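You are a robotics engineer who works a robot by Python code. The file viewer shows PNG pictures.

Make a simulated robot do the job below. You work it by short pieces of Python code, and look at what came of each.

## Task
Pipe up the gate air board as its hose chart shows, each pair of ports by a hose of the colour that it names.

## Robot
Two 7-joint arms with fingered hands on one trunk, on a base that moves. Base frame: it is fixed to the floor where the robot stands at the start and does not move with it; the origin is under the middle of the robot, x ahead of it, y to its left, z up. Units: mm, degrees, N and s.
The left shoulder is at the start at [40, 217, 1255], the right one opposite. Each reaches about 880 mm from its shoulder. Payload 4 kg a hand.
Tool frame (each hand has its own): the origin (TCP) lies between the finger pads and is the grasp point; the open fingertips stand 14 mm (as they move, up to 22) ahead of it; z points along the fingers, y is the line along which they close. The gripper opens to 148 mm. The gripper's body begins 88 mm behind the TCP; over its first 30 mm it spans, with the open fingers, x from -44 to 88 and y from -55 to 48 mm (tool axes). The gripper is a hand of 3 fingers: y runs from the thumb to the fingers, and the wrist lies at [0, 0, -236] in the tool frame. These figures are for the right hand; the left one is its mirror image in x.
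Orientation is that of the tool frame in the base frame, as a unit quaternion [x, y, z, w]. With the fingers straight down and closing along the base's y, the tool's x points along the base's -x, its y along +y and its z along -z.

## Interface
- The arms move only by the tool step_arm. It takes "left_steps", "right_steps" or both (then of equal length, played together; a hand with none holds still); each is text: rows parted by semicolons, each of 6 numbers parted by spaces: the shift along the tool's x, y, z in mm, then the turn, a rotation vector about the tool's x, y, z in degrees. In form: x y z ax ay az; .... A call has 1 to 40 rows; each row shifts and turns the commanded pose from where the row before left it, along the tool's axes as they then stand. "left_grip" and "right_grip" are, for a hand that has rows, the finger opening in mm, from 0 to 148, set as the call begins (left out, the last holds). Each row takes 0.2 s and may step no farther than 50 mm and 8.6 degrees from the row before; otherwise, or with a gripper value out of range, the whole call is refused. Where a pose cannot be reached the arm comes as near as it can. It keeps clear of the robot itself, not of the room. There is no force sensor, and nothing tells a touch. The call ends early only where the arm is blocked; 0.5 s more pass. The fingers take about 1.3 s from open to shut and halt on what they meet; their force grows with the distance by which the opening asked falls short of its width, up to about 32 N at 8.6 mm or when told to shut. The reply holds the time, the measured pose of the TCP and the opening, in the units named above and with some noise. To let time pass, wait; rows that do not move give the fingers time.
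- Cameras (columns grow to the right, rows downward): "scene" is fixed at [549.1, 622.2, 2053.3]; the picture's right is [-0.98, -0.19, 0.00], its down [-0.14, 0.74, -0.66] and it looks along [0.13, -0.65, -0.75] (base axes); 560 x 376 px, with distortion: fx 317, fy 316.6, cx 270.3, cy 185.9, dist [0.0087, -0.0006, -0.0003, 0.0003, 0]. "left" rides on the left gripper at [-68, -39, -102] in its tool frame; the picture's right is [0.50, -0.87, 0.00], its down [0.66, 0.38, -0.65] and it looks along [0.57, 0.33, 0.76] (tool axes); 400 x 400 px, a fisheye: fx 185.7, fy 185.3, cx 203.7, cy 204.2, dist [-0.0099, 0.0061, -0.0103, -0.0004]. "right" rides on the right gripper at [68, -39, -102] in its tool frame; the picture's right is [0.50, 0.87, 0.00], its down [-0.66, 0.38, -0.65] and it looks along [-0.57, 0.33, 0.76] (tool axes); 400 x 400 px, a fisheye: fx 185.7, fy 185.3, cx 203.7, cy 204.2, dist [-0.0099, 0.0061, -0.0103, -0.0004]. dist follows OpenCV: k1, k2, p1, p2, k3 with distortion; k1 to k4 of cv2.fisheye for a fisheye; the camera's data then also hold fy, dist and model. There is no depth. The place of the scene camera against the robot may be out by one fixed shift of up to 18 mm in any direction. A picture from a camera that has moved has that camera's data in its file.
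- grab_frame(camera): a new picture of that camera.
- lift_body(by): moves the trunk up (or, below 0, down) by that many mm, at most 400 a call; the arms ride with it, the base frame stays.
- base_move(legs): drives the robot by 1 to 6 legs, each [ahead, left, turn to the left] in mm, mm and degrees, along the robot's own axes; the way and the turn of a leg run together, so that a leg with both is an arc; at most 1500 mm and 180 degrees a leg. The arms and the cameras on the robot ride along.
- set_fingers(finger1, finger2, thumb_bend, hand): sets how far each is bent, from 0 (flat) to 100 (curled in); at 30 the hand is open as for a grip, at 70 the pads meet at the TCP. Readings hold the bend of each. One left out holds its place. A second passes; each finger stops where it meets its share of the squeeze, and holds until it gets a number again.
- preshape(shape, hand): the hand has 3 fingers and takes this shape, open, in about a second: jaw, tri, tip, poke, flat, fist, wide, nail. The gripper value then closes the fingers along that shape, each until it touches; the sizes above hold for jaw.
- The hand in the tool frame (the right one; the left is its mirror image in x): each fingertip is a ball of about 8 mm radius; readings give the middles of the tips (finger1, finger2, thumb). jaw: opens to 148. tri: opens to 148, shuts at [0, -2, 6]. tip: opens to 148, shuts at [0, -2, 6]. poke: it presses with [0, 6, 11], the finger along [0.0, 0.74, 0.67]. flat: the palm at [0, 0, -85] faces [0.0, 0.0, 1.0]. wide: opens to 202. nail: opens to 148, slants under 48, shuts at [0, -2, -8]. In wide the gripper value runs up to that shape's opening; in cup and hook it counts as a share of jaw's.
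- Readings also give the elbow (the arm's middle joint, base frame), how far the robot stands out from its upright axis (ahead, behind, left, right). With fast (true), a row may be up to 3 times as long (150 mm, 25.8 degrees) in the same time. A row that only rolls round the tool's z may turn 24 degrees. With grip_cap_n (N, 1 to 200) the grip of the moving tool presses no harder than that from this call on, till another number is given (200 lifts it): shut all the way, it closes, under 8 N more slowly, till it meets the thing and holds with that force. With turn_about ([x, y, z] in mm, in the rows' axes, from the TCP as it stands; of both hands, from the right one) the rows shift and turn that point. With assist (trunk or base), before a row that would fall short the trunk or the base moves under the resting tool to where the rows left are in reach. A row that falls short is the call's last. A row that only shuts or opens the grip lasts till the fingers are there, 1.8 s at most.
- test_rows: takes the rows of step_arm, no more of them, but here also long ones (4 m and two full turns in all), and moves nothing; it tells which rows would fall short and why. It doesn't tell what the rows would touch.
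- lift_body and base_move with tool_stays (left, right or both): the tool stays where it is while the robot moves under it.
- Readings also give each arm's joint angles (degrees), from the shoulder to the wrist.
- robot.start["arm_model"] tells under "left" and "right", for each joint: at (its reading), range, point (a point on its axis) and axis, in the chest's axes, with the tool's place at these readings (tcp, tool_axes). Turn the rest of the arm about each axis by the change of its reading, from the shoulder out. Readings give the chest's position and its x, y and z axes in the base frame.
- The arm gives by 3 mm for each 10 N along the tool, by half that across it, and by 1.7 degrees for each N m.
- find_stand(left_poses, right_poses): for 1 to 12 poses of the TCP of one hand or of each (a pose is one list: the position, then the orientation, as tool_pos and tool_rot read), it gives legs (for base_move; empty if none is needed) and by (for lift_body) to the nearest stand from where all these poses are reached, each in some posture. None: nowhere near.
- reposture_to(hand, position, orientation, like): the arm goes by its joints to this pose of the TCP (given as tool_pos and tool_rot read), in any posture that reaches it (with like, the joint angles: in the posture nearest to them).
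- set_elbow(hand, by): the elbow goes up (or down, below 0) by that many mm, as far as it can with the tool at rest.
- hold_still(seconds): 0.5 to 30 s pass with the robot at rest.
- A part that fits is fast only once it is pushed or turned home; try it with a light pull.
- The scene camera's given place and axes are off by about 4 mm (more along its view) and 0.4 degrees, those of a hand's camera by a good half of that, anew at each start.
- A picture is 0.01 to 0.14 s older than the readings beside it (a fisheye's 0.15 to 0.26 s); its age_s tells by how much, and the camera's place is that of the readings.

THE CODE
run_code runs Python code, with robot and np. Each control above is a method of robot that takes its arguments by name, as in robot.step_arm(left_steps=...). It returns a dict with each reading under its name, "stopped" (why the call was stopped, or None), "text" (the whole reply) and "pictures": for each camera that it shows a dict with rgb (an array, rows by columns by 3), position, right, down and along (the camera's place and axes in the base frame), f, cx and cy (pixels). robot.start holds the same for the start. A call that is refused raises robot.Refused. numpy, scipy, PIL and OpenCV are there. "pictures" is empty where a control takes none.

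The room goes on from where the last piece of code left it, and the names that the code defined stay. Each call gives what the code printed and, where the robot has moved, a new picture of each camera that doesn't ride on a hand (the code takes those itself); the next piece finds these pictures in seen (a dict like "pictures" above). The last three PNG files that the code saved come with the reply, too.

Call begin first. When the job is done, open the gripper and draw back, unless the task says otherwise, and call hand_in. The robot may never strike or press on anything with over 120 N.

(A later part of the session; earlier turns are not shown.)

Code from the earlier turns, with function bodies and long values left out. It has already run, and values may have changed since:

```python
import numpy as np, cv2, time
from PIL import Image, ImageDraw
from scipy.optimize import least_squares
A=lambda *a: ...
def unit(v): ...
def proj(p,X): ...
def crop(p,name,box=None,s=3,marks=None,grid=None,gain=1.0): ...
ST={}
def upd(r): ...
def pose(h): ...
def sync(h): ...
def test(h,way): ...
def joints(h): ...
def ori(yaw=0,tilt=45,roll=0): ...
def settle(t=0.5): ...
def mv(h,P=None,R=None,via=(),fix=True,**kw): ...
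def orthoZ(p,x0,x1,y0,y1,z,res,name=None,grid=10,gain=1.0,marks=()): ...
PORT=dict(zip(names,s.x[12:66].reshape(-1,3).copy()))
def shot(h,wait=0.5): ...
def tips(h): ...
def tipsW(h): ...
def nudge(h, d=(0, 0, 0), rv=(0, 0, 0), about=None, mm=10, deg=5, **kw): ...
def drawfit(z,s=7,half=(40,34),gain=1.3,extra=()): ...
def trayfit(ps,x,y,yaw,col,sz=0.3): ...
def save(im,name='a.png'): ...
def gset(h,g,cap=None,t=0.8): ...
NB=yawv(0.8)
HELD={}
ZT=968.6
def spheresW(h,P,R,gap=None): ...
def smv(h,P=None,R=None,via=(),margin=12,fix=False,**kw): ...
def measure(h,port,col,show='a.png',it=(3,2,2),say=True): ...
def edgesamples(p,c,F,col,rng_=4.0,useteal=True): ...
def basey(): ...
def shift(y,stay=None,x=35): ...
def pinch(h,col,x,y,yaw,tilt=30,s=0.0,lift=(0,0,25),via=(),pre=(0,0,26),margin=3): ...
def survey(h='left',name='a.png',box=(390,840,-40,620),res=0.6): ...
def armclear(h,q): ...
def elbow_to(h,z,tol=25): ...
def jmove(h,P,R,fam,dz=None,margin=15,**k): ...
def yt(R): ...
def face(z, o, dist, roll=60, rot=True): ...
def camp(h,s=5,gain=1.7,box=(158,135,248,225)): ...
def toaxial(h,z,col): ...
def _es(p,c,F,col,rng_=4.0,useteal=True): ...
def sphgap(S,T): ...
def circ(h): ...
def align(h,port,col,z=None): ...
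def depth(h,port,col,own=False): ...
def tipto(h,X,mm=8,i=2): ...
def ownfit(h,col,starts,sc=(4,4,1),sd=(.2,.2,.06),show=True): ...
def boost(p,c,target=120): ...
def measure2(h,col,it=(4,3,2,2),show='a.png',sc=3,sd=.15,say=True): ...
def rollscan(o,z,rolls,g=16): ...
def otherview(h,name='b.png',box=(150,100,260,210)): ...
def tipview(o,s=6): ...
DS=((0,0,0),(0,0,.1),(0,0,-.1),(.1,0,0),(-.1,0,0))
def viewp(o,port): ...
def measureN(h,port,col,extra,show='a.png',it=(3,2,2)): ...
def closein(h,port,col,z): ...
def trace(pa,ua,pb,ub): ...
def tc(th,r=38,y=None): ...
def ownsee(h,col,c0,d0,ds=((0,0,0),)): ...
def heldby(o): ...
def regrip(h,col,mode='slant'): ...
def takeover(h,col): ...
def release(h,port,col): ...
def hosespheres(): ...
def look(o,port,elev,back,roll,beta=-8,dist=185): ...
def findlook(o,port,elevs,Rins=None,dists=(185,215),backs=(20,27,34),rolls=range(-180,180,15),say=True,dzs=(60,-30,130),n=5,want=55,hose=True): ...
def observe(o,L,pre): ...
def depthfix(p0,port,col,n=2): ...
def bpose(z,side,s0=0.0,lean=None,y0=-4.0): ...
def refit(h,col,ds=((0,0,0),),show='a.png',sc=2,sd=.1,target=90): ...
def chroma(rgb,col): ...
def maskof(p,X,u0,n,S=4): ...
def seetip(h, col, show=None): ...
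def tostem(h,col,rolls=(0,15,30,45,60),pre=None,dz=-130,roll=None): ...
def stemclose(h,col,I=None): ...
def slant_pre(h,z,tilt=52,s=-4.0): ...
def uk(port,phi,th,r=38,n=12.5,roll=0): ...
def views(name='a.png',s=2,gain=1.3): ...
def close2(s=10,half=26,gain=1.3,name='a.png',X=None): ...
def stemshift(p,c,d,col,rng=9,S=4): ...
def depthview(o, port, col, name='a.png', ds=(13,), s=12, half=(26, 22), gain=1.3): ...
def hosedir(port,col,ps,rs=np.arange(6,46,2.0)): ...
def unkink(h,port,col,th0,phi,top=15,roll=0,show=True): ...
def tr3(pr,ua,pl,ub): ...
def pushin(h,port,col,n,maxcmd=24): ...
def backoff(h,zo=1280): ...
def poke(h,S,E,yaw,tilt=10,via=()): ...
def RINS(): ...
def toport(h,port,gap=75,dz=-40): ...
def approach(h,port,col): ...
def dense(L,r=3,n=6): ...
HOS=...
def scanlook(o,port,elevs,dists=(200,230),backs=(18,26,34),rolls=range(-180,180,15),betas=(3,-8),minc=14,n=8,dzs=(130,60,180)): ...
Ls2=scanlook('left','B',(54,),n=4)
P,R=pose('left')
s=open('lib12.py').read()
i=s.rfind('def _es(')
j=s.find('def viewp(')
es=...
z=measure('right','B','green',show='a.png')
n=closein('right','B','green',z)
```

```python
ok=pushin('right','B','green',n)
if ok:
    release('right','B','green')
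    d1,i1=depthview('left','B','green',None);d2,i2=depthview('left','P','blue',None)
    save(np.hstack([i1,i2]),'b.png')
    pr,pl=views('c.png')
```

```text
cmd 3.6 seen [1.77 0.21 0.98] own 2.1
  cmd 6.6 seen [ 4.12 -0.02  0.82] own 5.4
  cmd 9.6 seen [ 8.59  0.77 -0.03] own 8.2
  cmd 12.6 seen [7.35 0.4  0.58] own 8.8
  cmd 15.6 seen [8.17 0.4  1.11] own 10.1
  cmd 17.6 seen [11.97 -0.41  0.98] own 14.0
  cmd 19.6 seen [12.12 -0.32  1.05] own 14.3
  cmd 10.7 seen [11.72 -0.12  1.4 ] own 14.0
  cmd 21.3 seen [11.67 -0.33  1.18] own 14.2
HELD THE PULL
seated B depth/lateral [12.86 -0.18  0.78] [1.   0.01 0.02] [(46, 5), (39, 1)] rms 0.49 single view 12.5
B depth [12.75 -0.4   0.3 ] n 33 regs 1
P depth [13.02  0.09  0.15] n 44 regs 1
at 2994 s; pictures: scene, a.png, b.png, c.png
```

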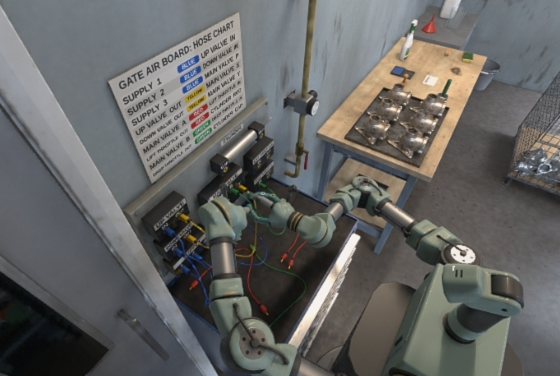

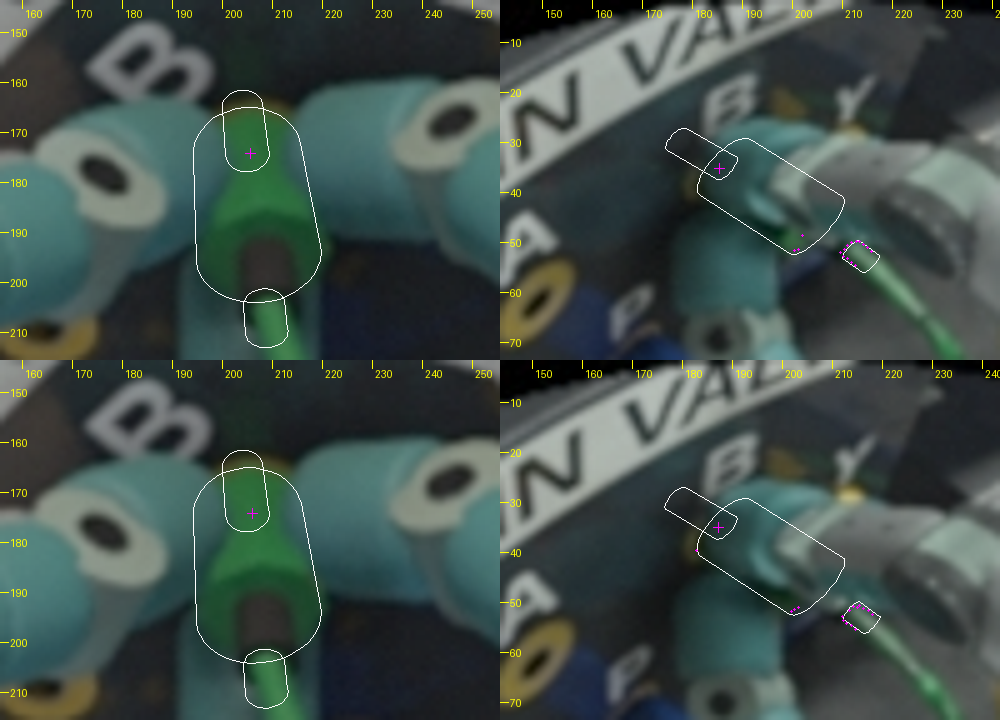

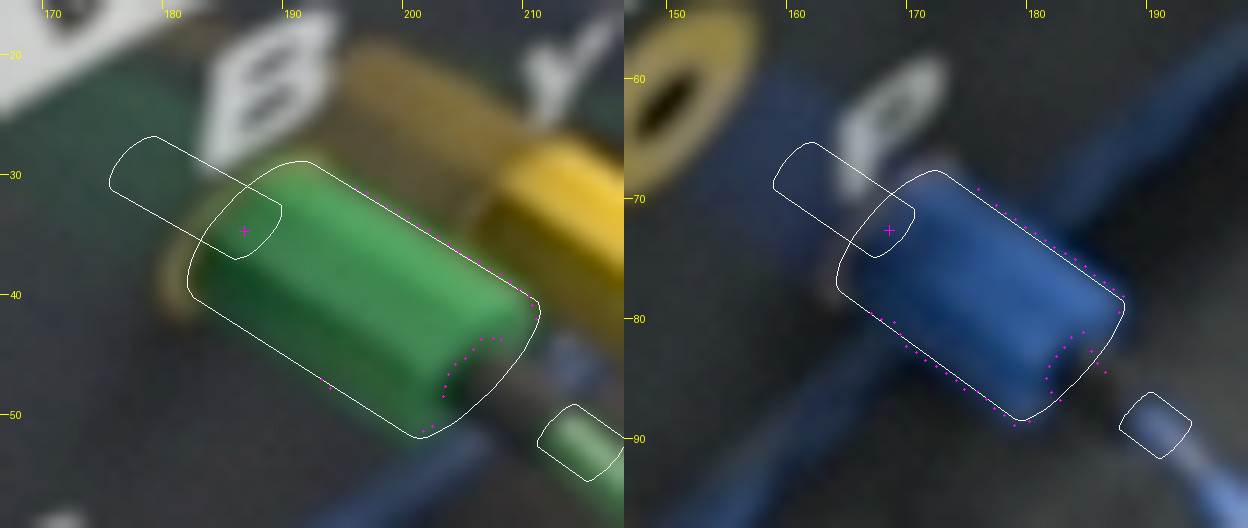

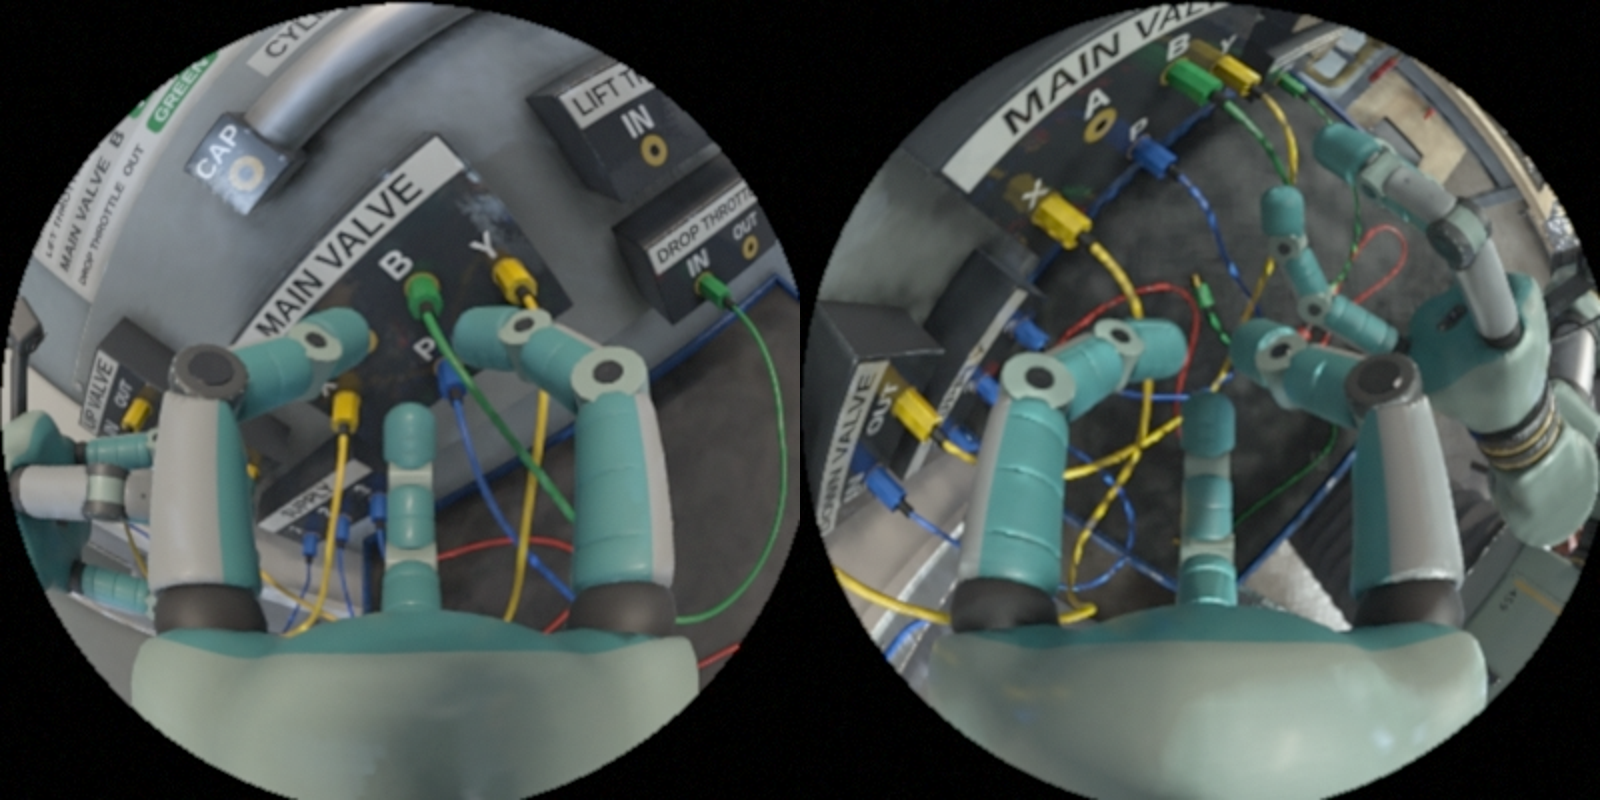

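```python
OPT['roll']=0
backoff('right',zo=1300)
shift(300)
gset('right',148,t=0.6);gset('left',148,t=0.6)
print(pose('right')[0],pose('left')[0])
survey('right')
pr,pl=views('b.png')
```

```text
left at [ 523.87  548.99 1299.9 ] err [ 3.87 -0.3  -0.1 ] [0. 0. 0.] gap 18.2 q [123.  50. -90. 100. -87.  93. -79.]
q [  80.   27.  -72.  126.   44. -122.  -81.] -> [  92.   47.  -49.  112. -112.  114.  -31.] box [ 490.  229. 1270.] [ 640.  286. 1270.] hand clr {} arm clr {}
right at [ 492.2   230.16 1269.3 ] err [ 2.2   0.87 -1.  ] [-0.28  0.25 -0.02] gap 41.8 q [ 146.   48. -126.  112.  -62.   62.  -34.]
elbow [ 236.63  -92.11 1465.9 ]
base [ 38.96 298.12   0.  ] -23.2
[ 491.28  148.87 1271.6 ] [ 522.31  468.94 1299.1 ]
at 3015 s; pictures: scene, a.png, b.png
```

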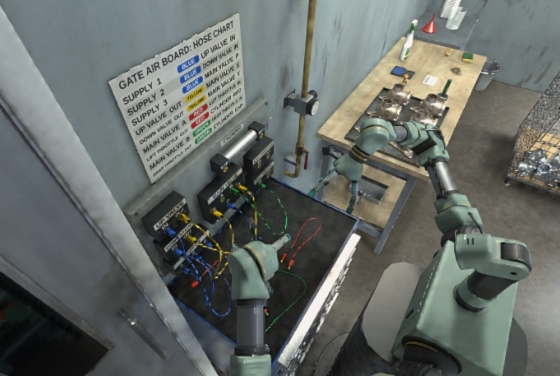

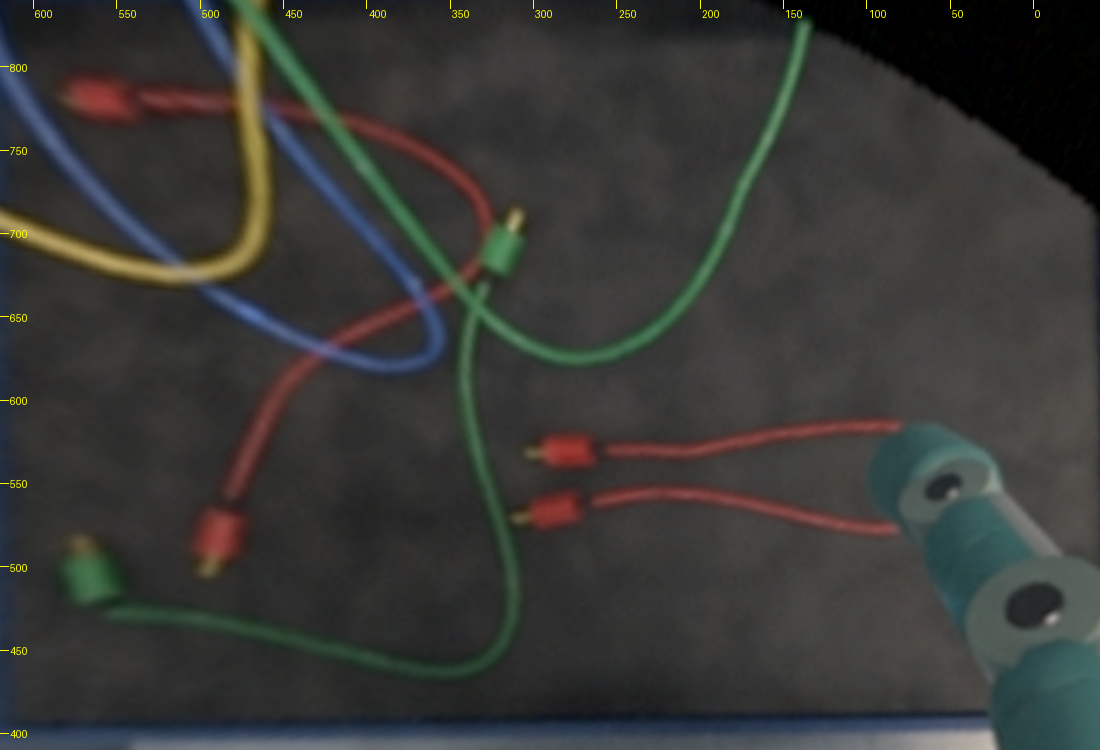

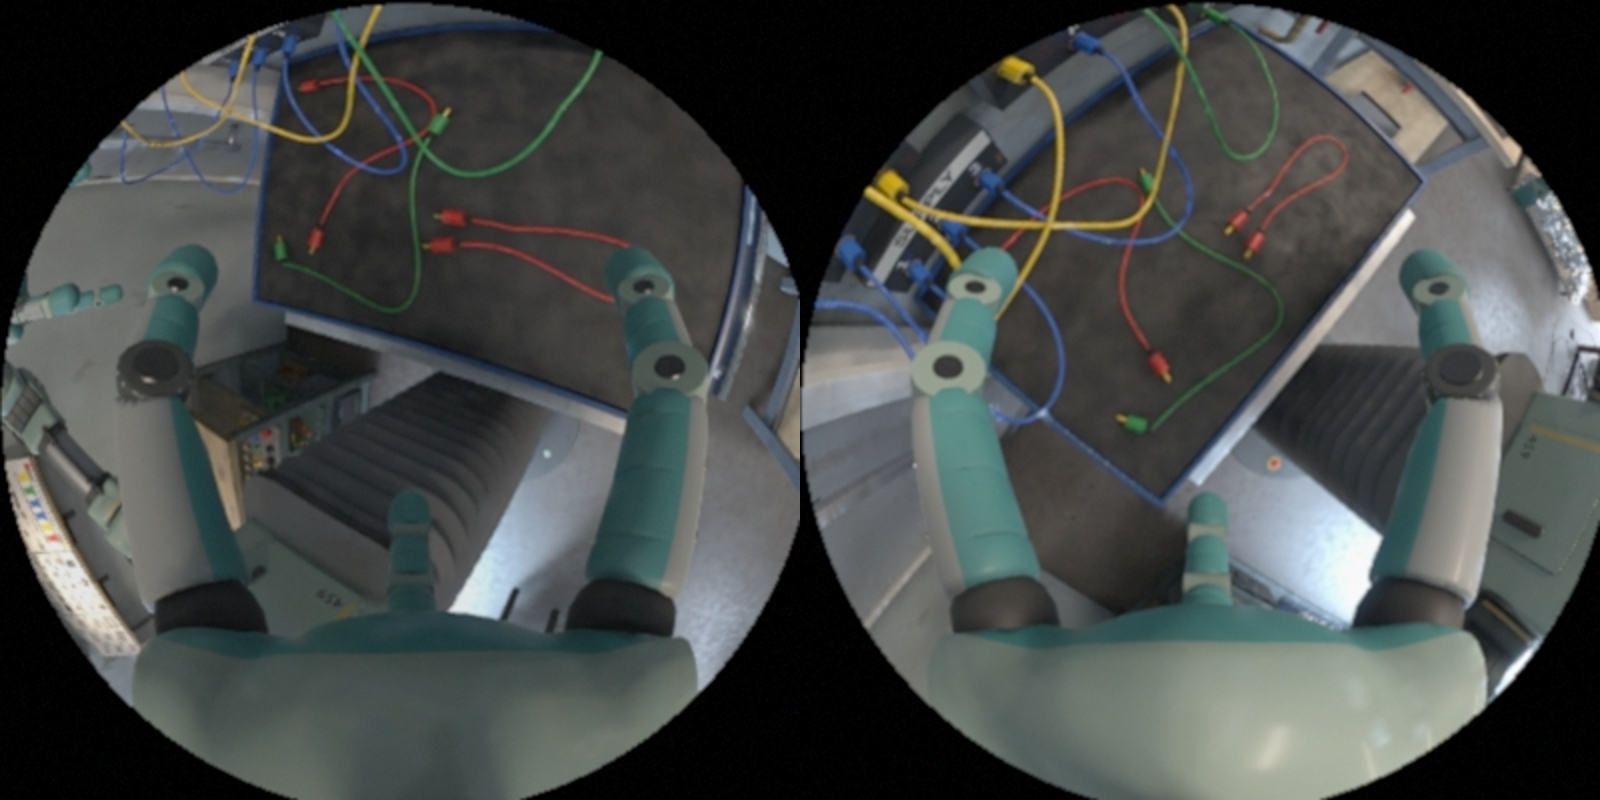

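```python
src='''
def pl2d(uv,L):
    a,b=L[:-1],L[1:];ab=b-a;t=np.clip(((uv[:,None]-a)*ab).sum(2)/(ab**2).sum(1),0,1)
    return np.linalg.norm(uv[:,None]-(a+t[...,None]*ab),axis=2)
def fithose(pa,pb,views_,init,n=22,L=450):
    # views_: (picture, polyline in pixels)
    E0,E1=PORT[pa]-NB*34,PORT[pb]-NB*34;C=np.array([E0]+list(init)+[E1],float);s=np.r_[0,np.cumsum(np.linalg.norm(np.diff(C,axis=0),axis=1))]
    X0=np.c_[[np.interp(np.linspace(0,s[-1],n),s,C[:,k]) for k in range(3)]].T
    def fn(x):
        X=np.vstack([E0,x.reshape(-1,3),E1]);r=[(np.linalg.norm(np.diff(X,axis=0),axis=1)-L/(n-1))/2.5,(np.diff(X,2,axis=0)/7).ravel()]
        for p,U in views_: r.append(pl2d(np.array(U,float),proj(p,X)).min(1)/0.8)
        return np.concatenate(r)
    z=least_squares(fn,X0[1:-1].ravel(),loss='soft_l1');X=np.vstack([E0,z.x.reshape(-1,3),E1])
    print(pa,pb,'length %.0f'%np.linalg.norm(np.diff(X,axis=0),axis=1).sum(),'cost %.1f'%z.cost,X[::2].round().astype(int).tolist());return X
R2=lambda U:np.array(U,float)/2-0.25
L2=lambda U:(np.array(U,float)-[800,0])/2-0.25
'''
open('lib14.py','a').write(src);exec(src)
X=fithose('B','DRI',[(pr,R2([(335,12),(360,50),(390,100),(415,140),(440,165),(470,175),(505,165),(540,135),(570,95),(600,52)])),(pl,L2([(1148,10),(1175,45),(1195,85),(1212,125),(1230,152),(1245,158),(1265,148),(1276,120),(1272,80),(1255,45),(1228,20)]))],[(700,280,1190),(620,240,1040),(680,150,1050)])
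HOS['B']=dense(X,n=3)
OPT['nohose']=False
za=trayfit([pr],571,277,90,'red');zb=trayfit([pr],535,286,99,'red')
HA=lambda:np.vstack(list(HOS.values()))
for z_ in(za,zb):
  for t in(38,44,50):
    print(t,[ (b,round(float(sphgap(spheresW('right',*(OPT.update(sbias=b) or slant_pre('right',z_,t,-4)),28),HA())))) for b in(0,-8,-15)])
OPT['sbias']=0
```

```text
B DRI length 464 cost 7.8 [[753, 287, 1231], [713, 283, 1213], [686, 281, 1178], [663, 279, 1140], [638, 276, 1103], [613, 262, 1071], [603, 223, 1064], [621, 185, 1077], [653, 158, 1092], [691, 138, 1102], [733, 122, 1104]]
plug [569.44 274.58 968.61] yaw 91.3 [(22, 7)] rms 0.31
plug [534.59 282.91 968.61] yaw 102.4 [(22, 7)] rms 0.32
38 [(0, -19), (-8, -10), (-15, -2)]
44 [(0, -16), (-8, -6), (-15, -4)]
50 [(0, -11), (-8, -6), (-15, -15)]
38 [(0, -11), (-8, -3), (-15, 2)]
44 [(0, -6), (-8, -1), (-15, -3)]
50 [(0, -3), (-8, -8), (-15, -11)]
at 3015 s; pictures: none, as the robot has not moved
```

```python
OPT['sbias']=-9;OPT['nohose']=False
gset('left',19,t=0.5);gset('right',44,cap=12,t=0.5)
P,R=pose('left');smv('left',A(490,500,1290),R)
P,R=slant_pre('right',zb,44,-3)
jmove('right',P+A(-40,0,80),R,1,-30)
elbow_to('right',1230)
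z=pinch('right','red',534.6,282.9,102.4,tilt=44,s=-3,lift=(-8,0,25),pre=(-6,0,26))
OPT['sbias']=0
```

```text
left at [ 488.99  502.06 1292.7 ] err [-1.01  2.06  2.7 ] [0.13 0.03 0.05] gap 19.7 q [124.  57. -90. 107. -87.  95. -80.]
q [110.  53. -76. 112. -94.  93. -26.] -> [ 84.  40. -87. 108. -89.  60. -49.] box [ 492.  182. 1059.] [ 495.  281. 1218.] hand clr {} arm clr {}
right at [ 498.97  281.2  1060.  ] err [ 3.81 -0.01  0.97] [ 0.18 -0.26  0.03] gap 44.2 q [ 79.  40. -79. 109. -95.  66. -49.]
elbow [ 372.83 -131.01 1207.5 ]
right at [ 528.73  282.37 1005.2 ] err [-0.44  1.17  0.17] [-0.21  0.28  0.04] gap 44.2 q [ 74.  37. -81. 100. -94.  65. -57.]
plug [536.74 280.52 971.1 ] yaw 102.6 [(46, 27)] rms 0.72
down [ 1.18 -0.3   6.67] [ 15.4   5.    6.6 -15.4   8.5   5.8  -0.2 -17.9   5.8]
closed [  7.5  -7.2   2.8 -10.8   5.4   5.6  -0.1 -14.5   6.7] [72.0, 68.0, 68.0]
held [  9.7  -7.9   2.9   2.2   2.3  -1.4   0.2 -16.7   6.1] [ 0.43 -1.29  5.62] [-0.16 -0.7   0.7 ]
at 3050 s; pictures: scene, a.png
```

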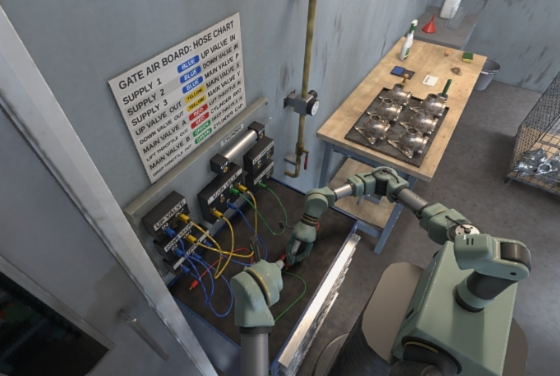

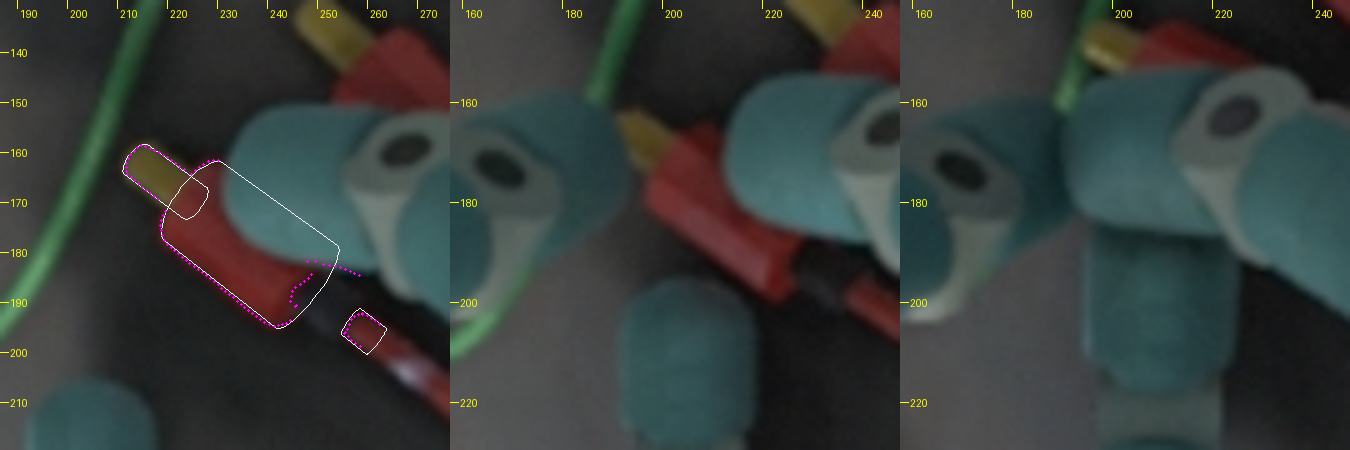

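```python
gset('right',44,cap=12,t=0.8)
nudge('right',(-35,0,50),mm=12)
gset('right',110,t=0.6)
pr=shot('right');orthoZ(pr,440,640,180,380,ZT,0.25,'a.png',grid=20,gain=1.3);print(tips('right').ravel())
za=trayfit([pr],569,275,91,'red');zb=trayfit([pr],535,283,102,'red')
```

```text
[ 54.2  30.5   6.2 -54.2  30.8   6.2   0.2 -62.3   6.2]
plug [574.06 278.54 968.65] yaw 93.6 [(69, 27)] rms 0.34
plug [535.  283.  968.6] yaw 102.0 [(0, 0)] rms 9.00
at 3056 s; pictures: scene, a.png
```

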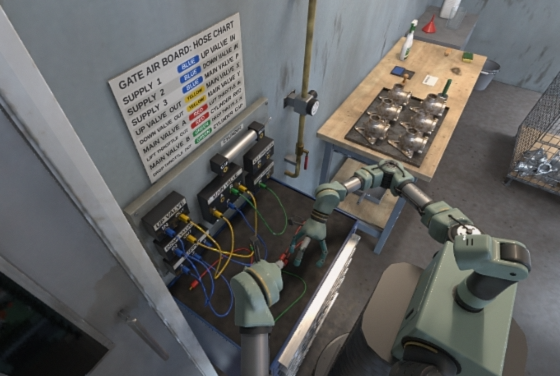

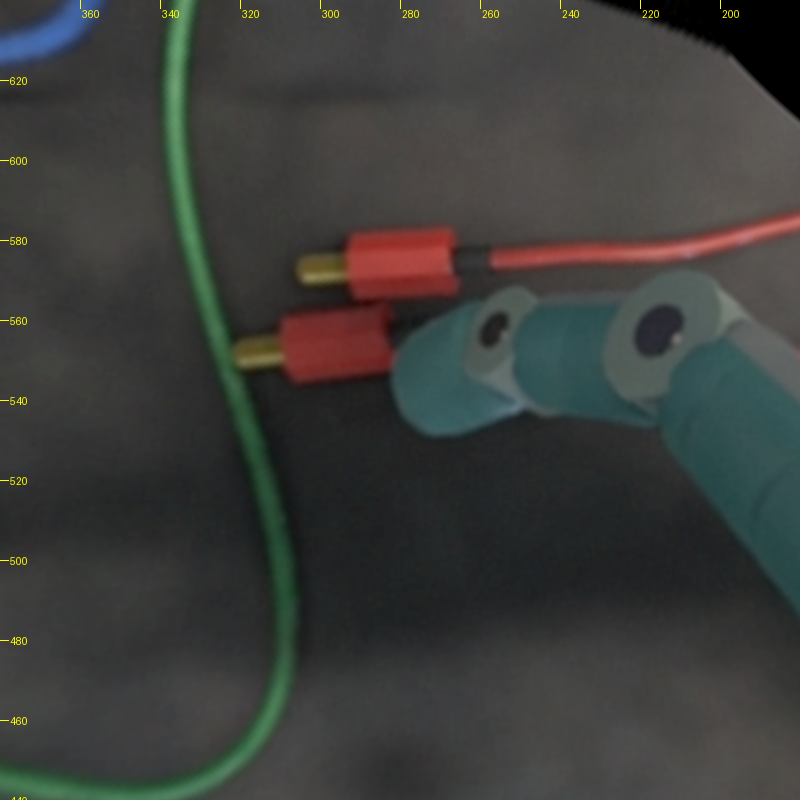

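```python
zb=trayfit([pr],554,296,97,'red')
gset('right',30,t=0.5)
jmove('right',A(530,290,1060),ori(12,28),1,0);elbow_to('right',1280)
print(joints('right'))
src='''
def poke(h,S,E,yaw,tilt=10,via=(),up=80,pre=(0,0,0),keep=False):
    if ST[h+'_shape']!='poke': upd(robot.preshape(shape='poke',hand=h))
    sync(h);R=ori(yaw,tilt);S=A(S);tp=tips(h)[2];pre=A(pre)
    t=test(h,[(S+pre+A(0,0,40)-R.apply(tp),R)]).split('\\n')[0]
    if 'every row' not in t: raise Exception(t)
    mv(h,S+pre+A(0,0,40)-R.apply(tp),R,fix=False)
    tipto(h,S+pre+A(0,0,18));settle();tipto(h,S+pre+A(0,0,18));settle()
    cp=lambda:np.array(crop(shot(h),None,(140,110,270,240),s=4,gain=1.3));I=[cp()]
    tipto(h,S+pre+A(0,0,7),mm=5);settle();tipto(h,S,mm=3);settle();print(tipsW(h)[2]);I.append(cp())
    for X in list(via)+[E]: tipto(h,A(X),mm=3);settle()
    print(tipsW(h)[2]);I.append(cp());save(np.hstack(I),'b.png')
    nudge(h,-3*unit(A(E)-S)*A(1,1,0),mm=3);nudge(h,(0,0,up),mm=15)
    if not keep: upd(robot.preshape(shape='jaw',hand=h));sync(h);gset(h,100,t=0.5)
'''
open('lib14.py','a').write(src);exec(src)
poke('right',A(567,303,979),A(547,295,971),12,28,via=[A(561,301,973)],pre=(1.5,0,0),up=45,keep=True)
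pr=shot('right');orthoZ(pr,440,640,180,380,ZT,0.25,'a.png',grid=20,gain=1.3)
```

```text
plug [554.4  294.41 968.64] yaw 96.8 [(57, 24)] rms 0.43
q [ 78.  41. -81. 109. -93.  65. -50.] -> [  90.   20.  -87.  118. -152.  110.   50.] box [ 497.  277. 1044.] [ 530.  290. 1060.] hand clr {} arm clr {}
right at [ 530.9   291.25 1060.6 ] err [0.9  1.25 0.6 ] [ 0.19 -0.35 -0.06] gap 29.1 q [  96.   20.  -94.  119. -146.  102.   58.]
elbow [ 430.36  -11.29 1291.  ]
[  96.1   19.7  -94.2  118.7 -146.2  101.7   58.1]
right at [ 569.7   301.75 1027.3 ] err [-0.85 -1.48  1.31] [-0.03  0.02 -0.  ] gap 0.0 q [  92.   18.  -96.  109. -148.   96.   54.]
[566.74 302.35 978.78]
[547.4  293.15 969.18]
at 3078 s; pictures: scene, b.png, a.png
```

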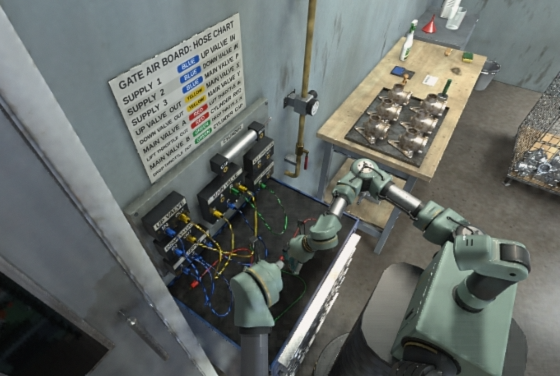

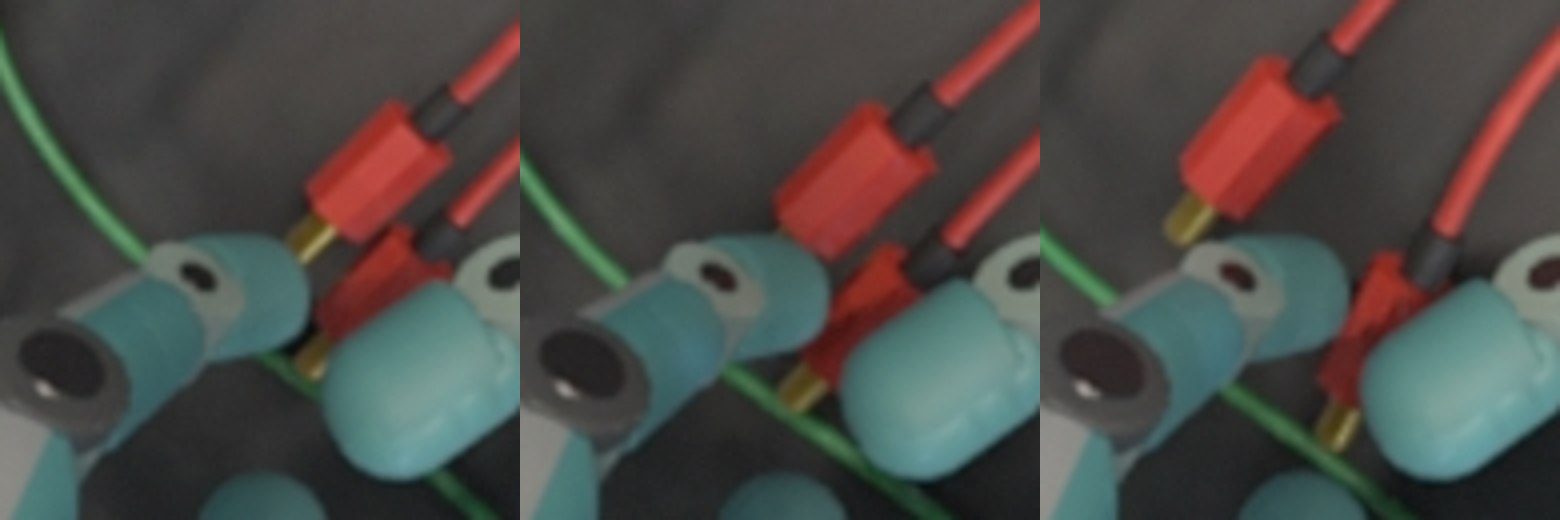

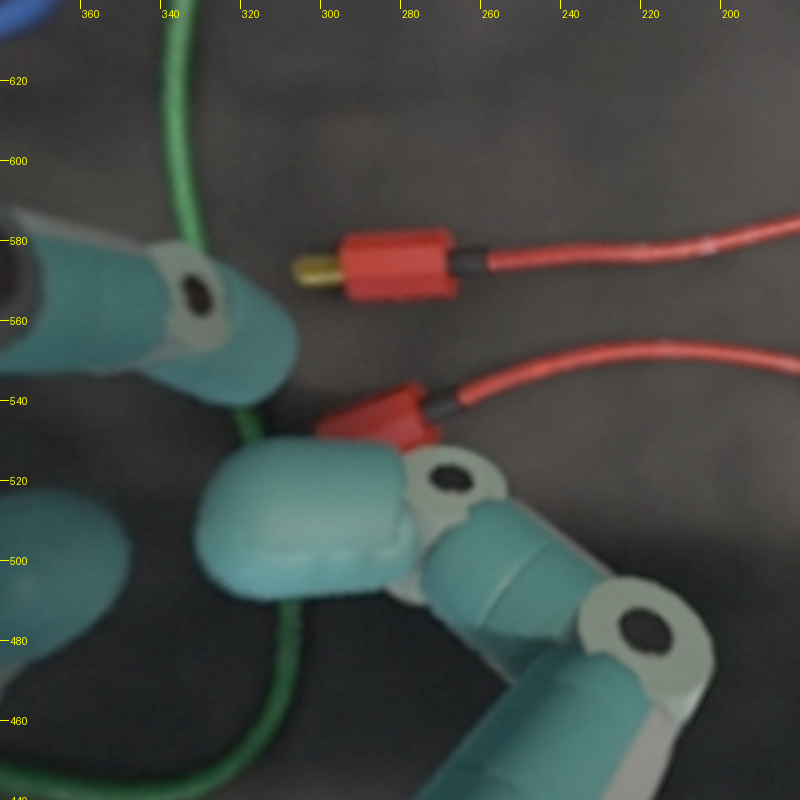

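```python
poke('right',A(550,286,971),A(484,248,970.5),12,28,up=45,keep=True)
I1=np.array(Image.open('b.png'))
poke('right',A(593,278,971),A(545,266,970.5),7,34,up=45,keep=True)
save(np.vstack([I1,np.array(Image.open('b.png'))]),'b.png')
nudge('right',(-40,0,40),mm=15)
upd(robot.preshape(shape='jaw',hand='right'));sync('right');gset('right',120,t=0.5)
jmove('right',A(490,270,1110),ori(90,35),1,-20)
pr=shot('right');orthoZ(pr,420,640,140,360,ZT,0.3,'a.png',grid=20,gain=1.3)
```

```text
right at [ 547.35  285.16 1014.8 ] err [ 0.48  0.74 -1.53] [ 0.07 -0.03  0.02] gap 0.0 q [  91.   20.  -97.  116. -150.   98.   58.]
[550.15 284.75 971.48]
[484.56 247.69 971.38]
right at [ 588.98  278.48 1016.9 ] err [-0.22  1.85  0.96] [-0.2  -0.02  0.  ] gap 0.0 q [  90.   20.  -98.  111. -157.   97.   60.]
[594.57 278.21 970.65]
[545.36 266.27 972.34]
q [ 100.   21. -101.  130. -154.  105.   73.] -> [  85.   37.  -74.  112. -103.   83.  -41.] box [ 490.  266. 1066.] [ 503.  270. 1110.] hand clr {} arm clr {}
right at [ 491.75  270.14 1110.6 ] err [1.75 0.14 0.6 ] [ 0.46 -0.18 -0.01] gap 117.4 q [ 95.  39. -87. 112. -93.  70. -38.]
elbow [ 377.87 -122.75 1284.4 ]
at 3116 s; pictures: scene, b.png, a.png
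```

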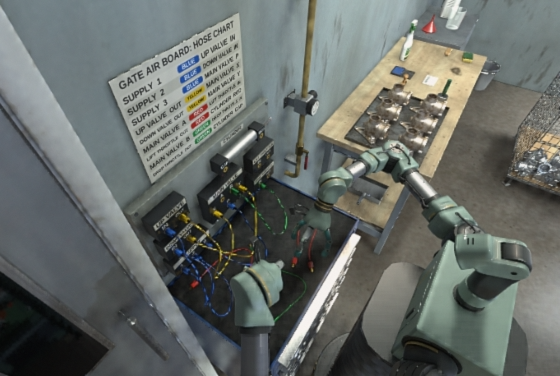

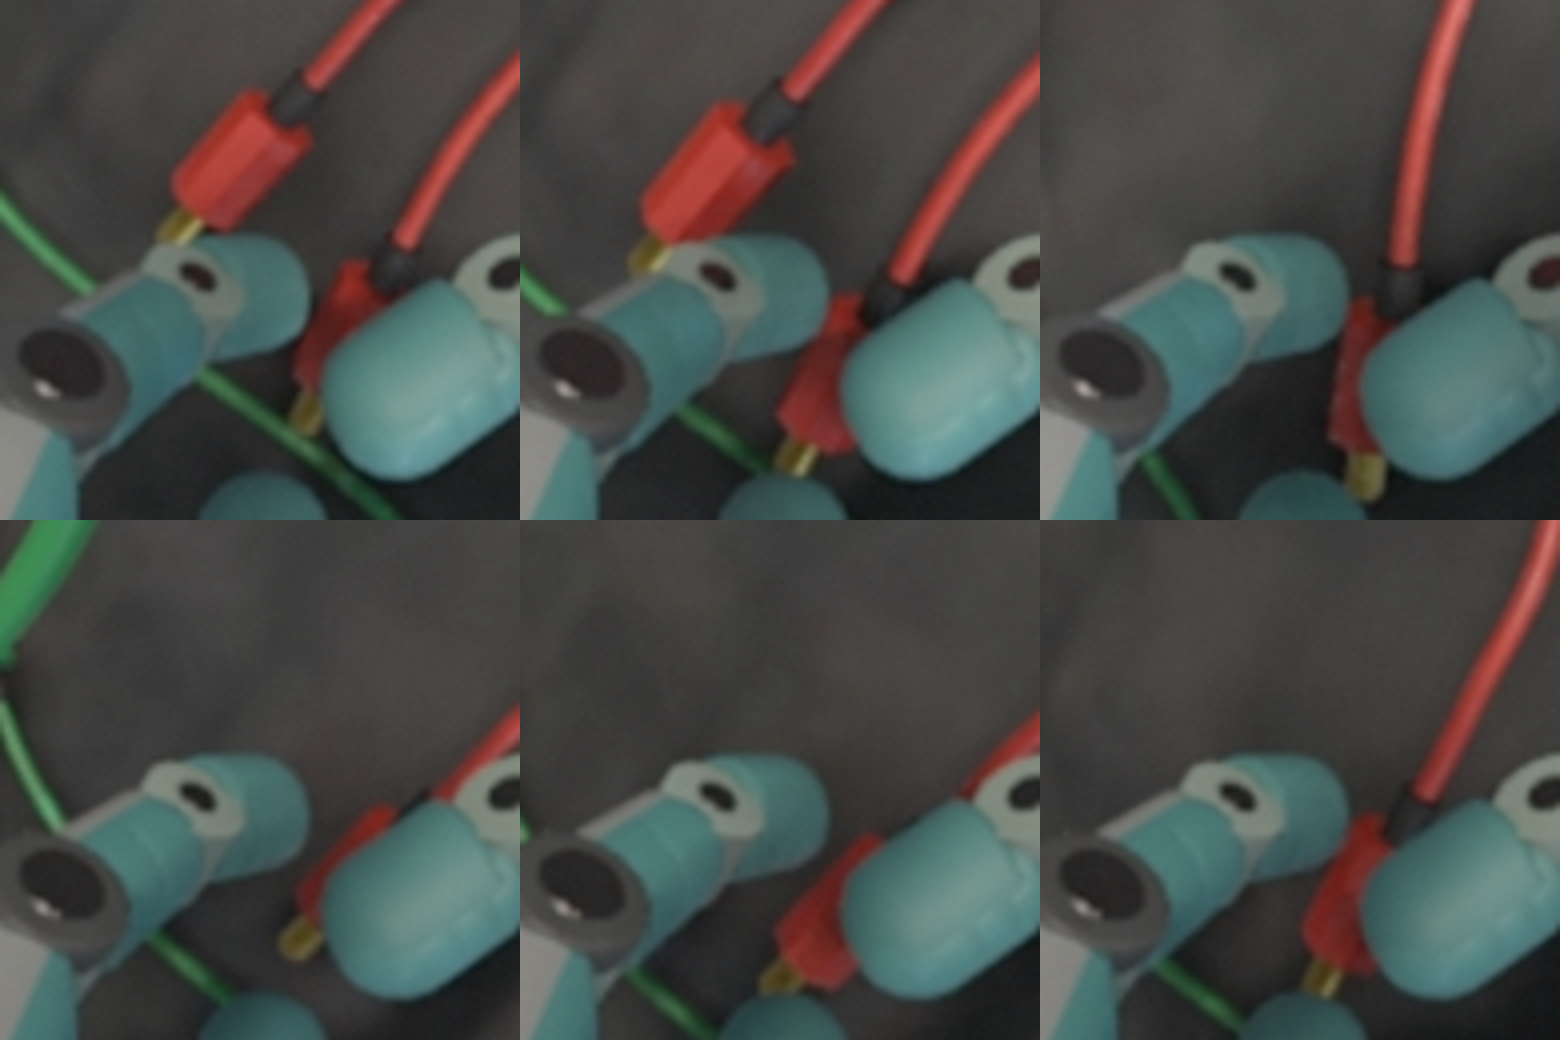

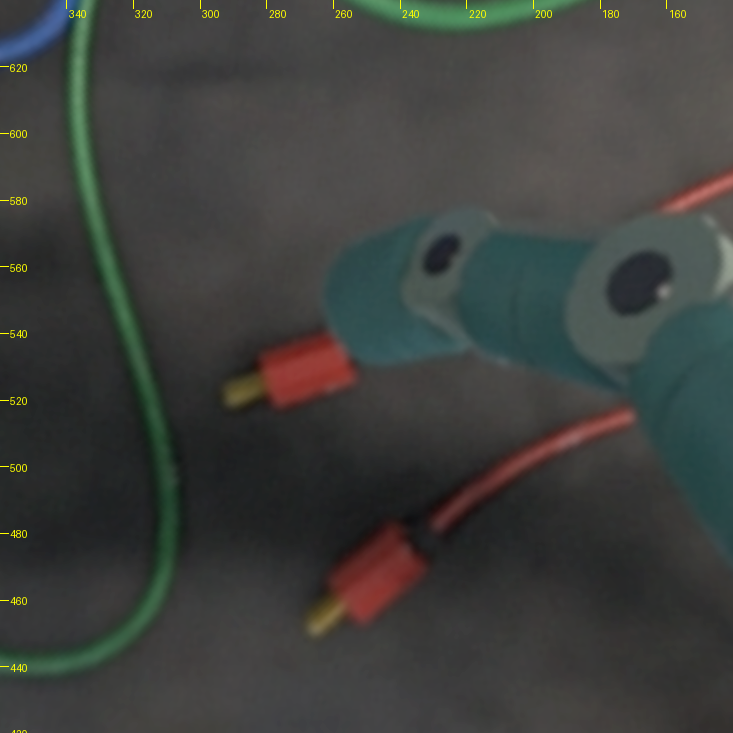

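```python
za=trayfit([pr],529,268,110,'red');zb=trayfit([pr],468,247,133,'red')
def plugsph(z): return np.array([np.r_[z['c']+s*z['d'],r] for s,r in((-8,8.6),(0,8.6),(8,8.6),(18,3.7),(24,3.7),(-18,4.2))])
for t in(38,42,46,50):
    o=[]
    for b in(0,-7,-12):
        OPT['sbias']=b;S=spheresW('right',*slant_pre('right',za,t,-4),28);o.append((b,round(float(sphgap(S,HA()))),round(float(sphgap(S,plugsph(zb))))))
    print(t,o)
OPT['sbias']=0
```

```text
plug [529.56 267.52 968.58] yaw 109.2 [(45, 19)] rms 0.31
plug [468.68 246.46 968.65] yaw 130.1 [(44, 17)] rms 0.26
38 [(0, -6, 14), (-7, 0, 12), (-12, 2, 11)]
42 [(0, -4, 14), (-7, 0, 11), (-12, -1, 10)]
46 [(0, -2, 13), (-7, -3, 11), (-12, -6, 10)]
50 [(0, -3, 13), (-7, -8, 11), (-12, -12, 10)]
at 3116 s; pictures: none, as the robot has not moved
```

```python
s=open('lib13.py').read();i=s.rfind('def pinch(');j=s.find('def fitplug2(');ps_=s[i:j]
ps_=ps_.replace("    gset(h,0,cap=6,t=1);print('closed'","    if pose(h)[0][2]-P[2]>3.5: nudge(h,(0,0,25),mm=6);save(np.hstack(I));raise Exception('descent blocked')\n    gset(h,0,cap=6,t=1);print('closed'")
open('lib14.py','a').write('\n'+ps_);exec(ps_)
OPT['sbias']=-6
gset('right',44,cap=12,t=0.5)
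P,R=slant_pre('right',za,43,-3)
smv('right',P+A(-35,0,70),R)
elbow_to('right',1230)
z=pinch('right','red',529.6,267.5,109.2,tilt=43,s=-3,lift=(-10,0,25),pre=(-8,0,26))
OPT['sbias']=0
```

```text
right at [ 494.59  266.57 1049.6 ] err [-0.64  0.53  0.6 ] [0.16 0.27 0.22] gap 43.4 q [ 83.  39. -86. 103. -84.  69. -67.]
right at [ 522.92  264.51 1005.2 ] err [ 0.65 -1.51  0.2 ] [ 0.07 -0.26  0.13] gap 43.4 q [ 79.  37. -87.  95. -84.  69. -75.]
plug [530.55 266.25 970.63] yaw 109.1 [(45, 27)] rms 0.65
down [-1.22 -0.37 -0.6 ] [ 16.6   9.3   5.7 -15.6   8.8   6.4   0.6 -17.5   6.3]
closed [ 12.8   6.    5.8 -14.2   5.7   5.5  -0.2 -10.5   5.1] [67.0, 66.0, 67.0]
held [ 13.3   4.9   4.6 -13.7   5.7   5.7   0.2 -14.4   5.5] [0.31 3.55 6.22] [-0.1  -0.73  0.68]
at 3143 s; pictures: scene, a.png
```

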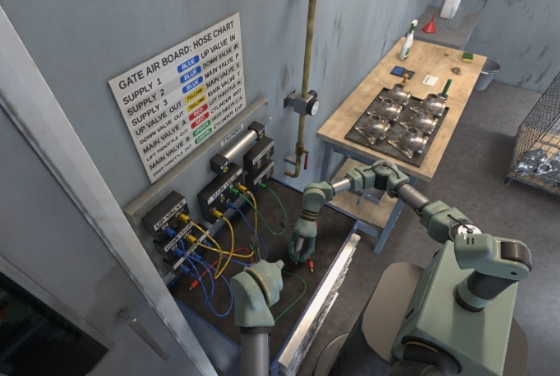

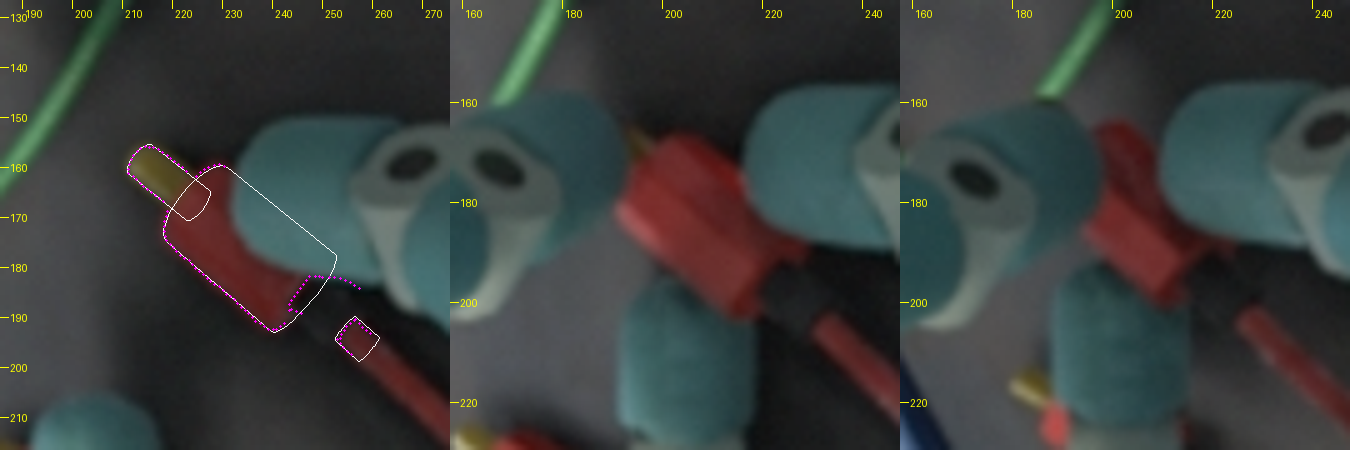

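```python
smv('right',A(490,260,1060),ori(98,42),mm=15)
smv('right',A(505,235,1160),ori(88,40),mm=20)
elbow_to('right',1230)
P,R=pose('right');print(P,tips('right').ravel())
c,d,z=ownsee('right','red',P+R.apply([0,2.5,10]),R.apply(unit([-0.03,-.79,.61])),DS);save(drawfit(z,7));print(d)
pr,pl=views('b.png')
```

```text
right at [ 488.58  259.3  1059.3 ] err [-1.42 -0.7  -0.7 ] [ 0.37 -0.01 -0.13] gap 8.5 q [ 86.  42. -87. 109. -86.  65. -57.]
right at [ 502.84  237.57 1162.1 ] err [-2.16  2.57  2.1 ] [-0.17 -0.14 -0.08] gap 8.5 q [ 98.  45. -84. 110. -86.  73. -45.]
[ 503.85  237.24 1160.3 ] [ 12.7   4.8   5.7 -13.7   5.7   5.7   0.4 -13.5   4.4]
own view: plug at [-0.3   1.18 10.03] [-0.06 -0.76  0.65] moved [-0.5   1.35  0.79] size says -0.3 farther [(30, 0)] rms 0.43
[-0.02  1.   -0.01]
at 3150 s; pictures: scene, a.png, b.png
```

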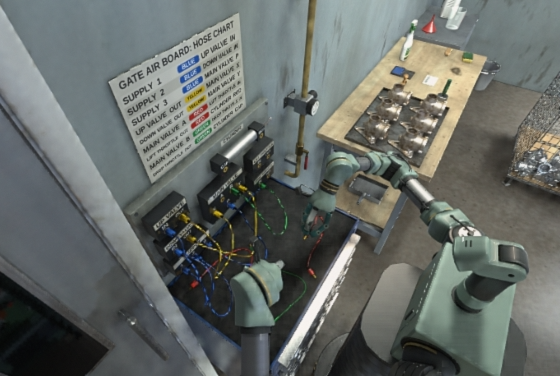

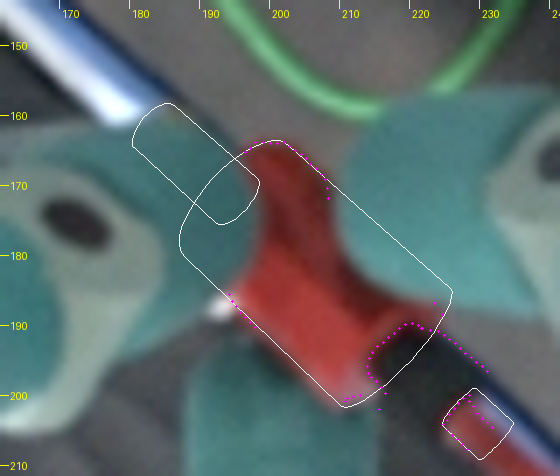

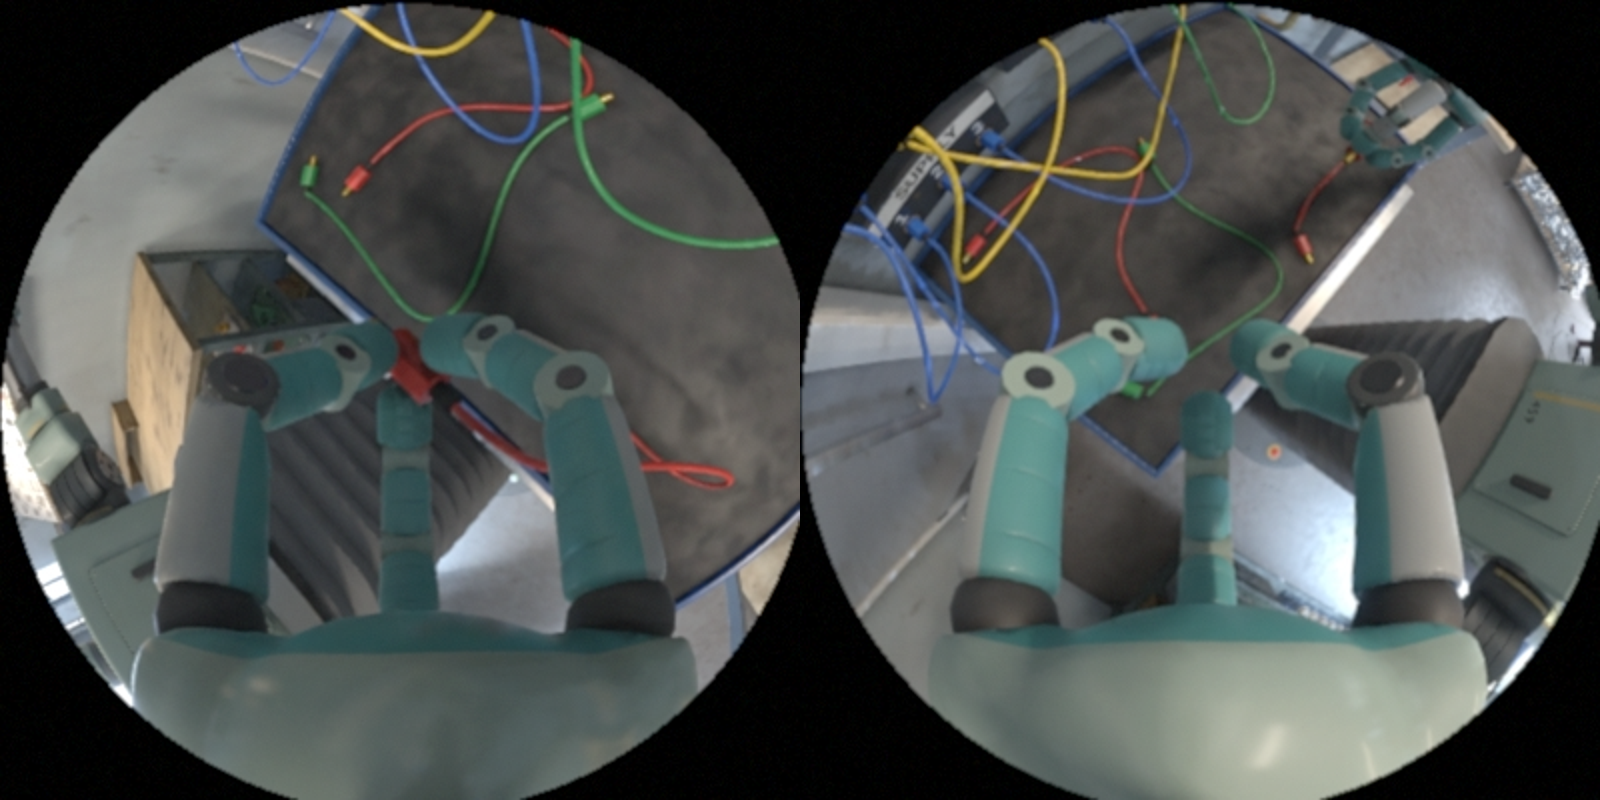

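```python
src='''
def keyim(rgb,col):
    R,G,B_=[rgb[...,i].astype(np.float32) for i in range(3)]
    if col=='brass' and OPT.get('red'): return (1.15*(np.minimum(R,G)-B_)).clip(0,None)
    return {'green':G-np.maximum(R,B_),'red':R-np.maximum(G,B_),'blue':B_-np.maximum(R,G),'yellow':(R+G)/2-B_,'brass':(R+G)/2-B_}[col].clip(0,None)
'''
open('lib14.py','a').write(src);exec(src);OPT['red']=True
tostem('right','red',pre=A(485,basey()+140,1235))
```

```text
in hand [-0.42  1.11 10.32] [-0.05 -0.77  0.64] [(29, 0)] world d [-0.02  1.    0.  ]
rolls {0: -5.3, 15: -4.3, 30: -2.1, 45: 0.7, 60: 2.6} -> 60
left at [ 486.42  439.   1234.7 ] err [ 1.42  0.57 -0.3 ] [0.22 0.06 0.16] gap 19.7 q [117.  52. -89. 116. -90.  84. -64.]
q [117.  52. -89. 116. -90.  84. -64.] -> [  55.   51.  -57.  110.  -44.   46. -145.] box [ 486.  354. 1162.] [ 487.  430. 1227.] hand clr {} arm clr {}
left at [ 486.68  353.21 1160.3 ] err [ 0.08 -0.37 -1.72] [-0.32 -0.07  0.14] gap 19.7 q [  56.   52.  -58.  112.  -42.   44. -146.]
elbow [ 281.97  787.34 1121.9 ]
left at [ 502.3  312.9 1151.6] err [-0.03 -0.69 -0.28] [ 0.37 -0.22 -0.33] gap 19.7 q [  58.   46.  -62.  108.  -46.   42. -142.]
tip in other [ 0.38  0.92 44.37] shifts [0. 0.] [-0.5  1. ] scores 0.07 0.29 off [-0.65  0.69]
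tip in other [-0.64 -0.66 21.87] shifts [0. 0.] [1.25 0.75] scores 0.07 0.38 off [0.99 0.2 ]
tip in other [2.41 0.28 9.3 ] shifts [0. 0.] [ 0.75 -0.5 ] scores 0.07 0.38 off [ 0.78 -0.44]
tip in other [ 0.22 -0.44 -1.78] shifts [0. 0.] [0.75 1.25] scores 0.06 0.36 off [0.44 0.6 ]
tip in other [-0.24  0.17  0.61] shifts [0. 0.] [1. 1.] scores 0.06 0.35 off [0.71 0.4 ]
stem grip [-8.9  5.3  6.2  7.9  5.5  5.5 -0.3 -8.   4.2] radius 9.3 e [ 0.49 -0.17  0.21]
at 3167 s; pictures: scene, a.png
```

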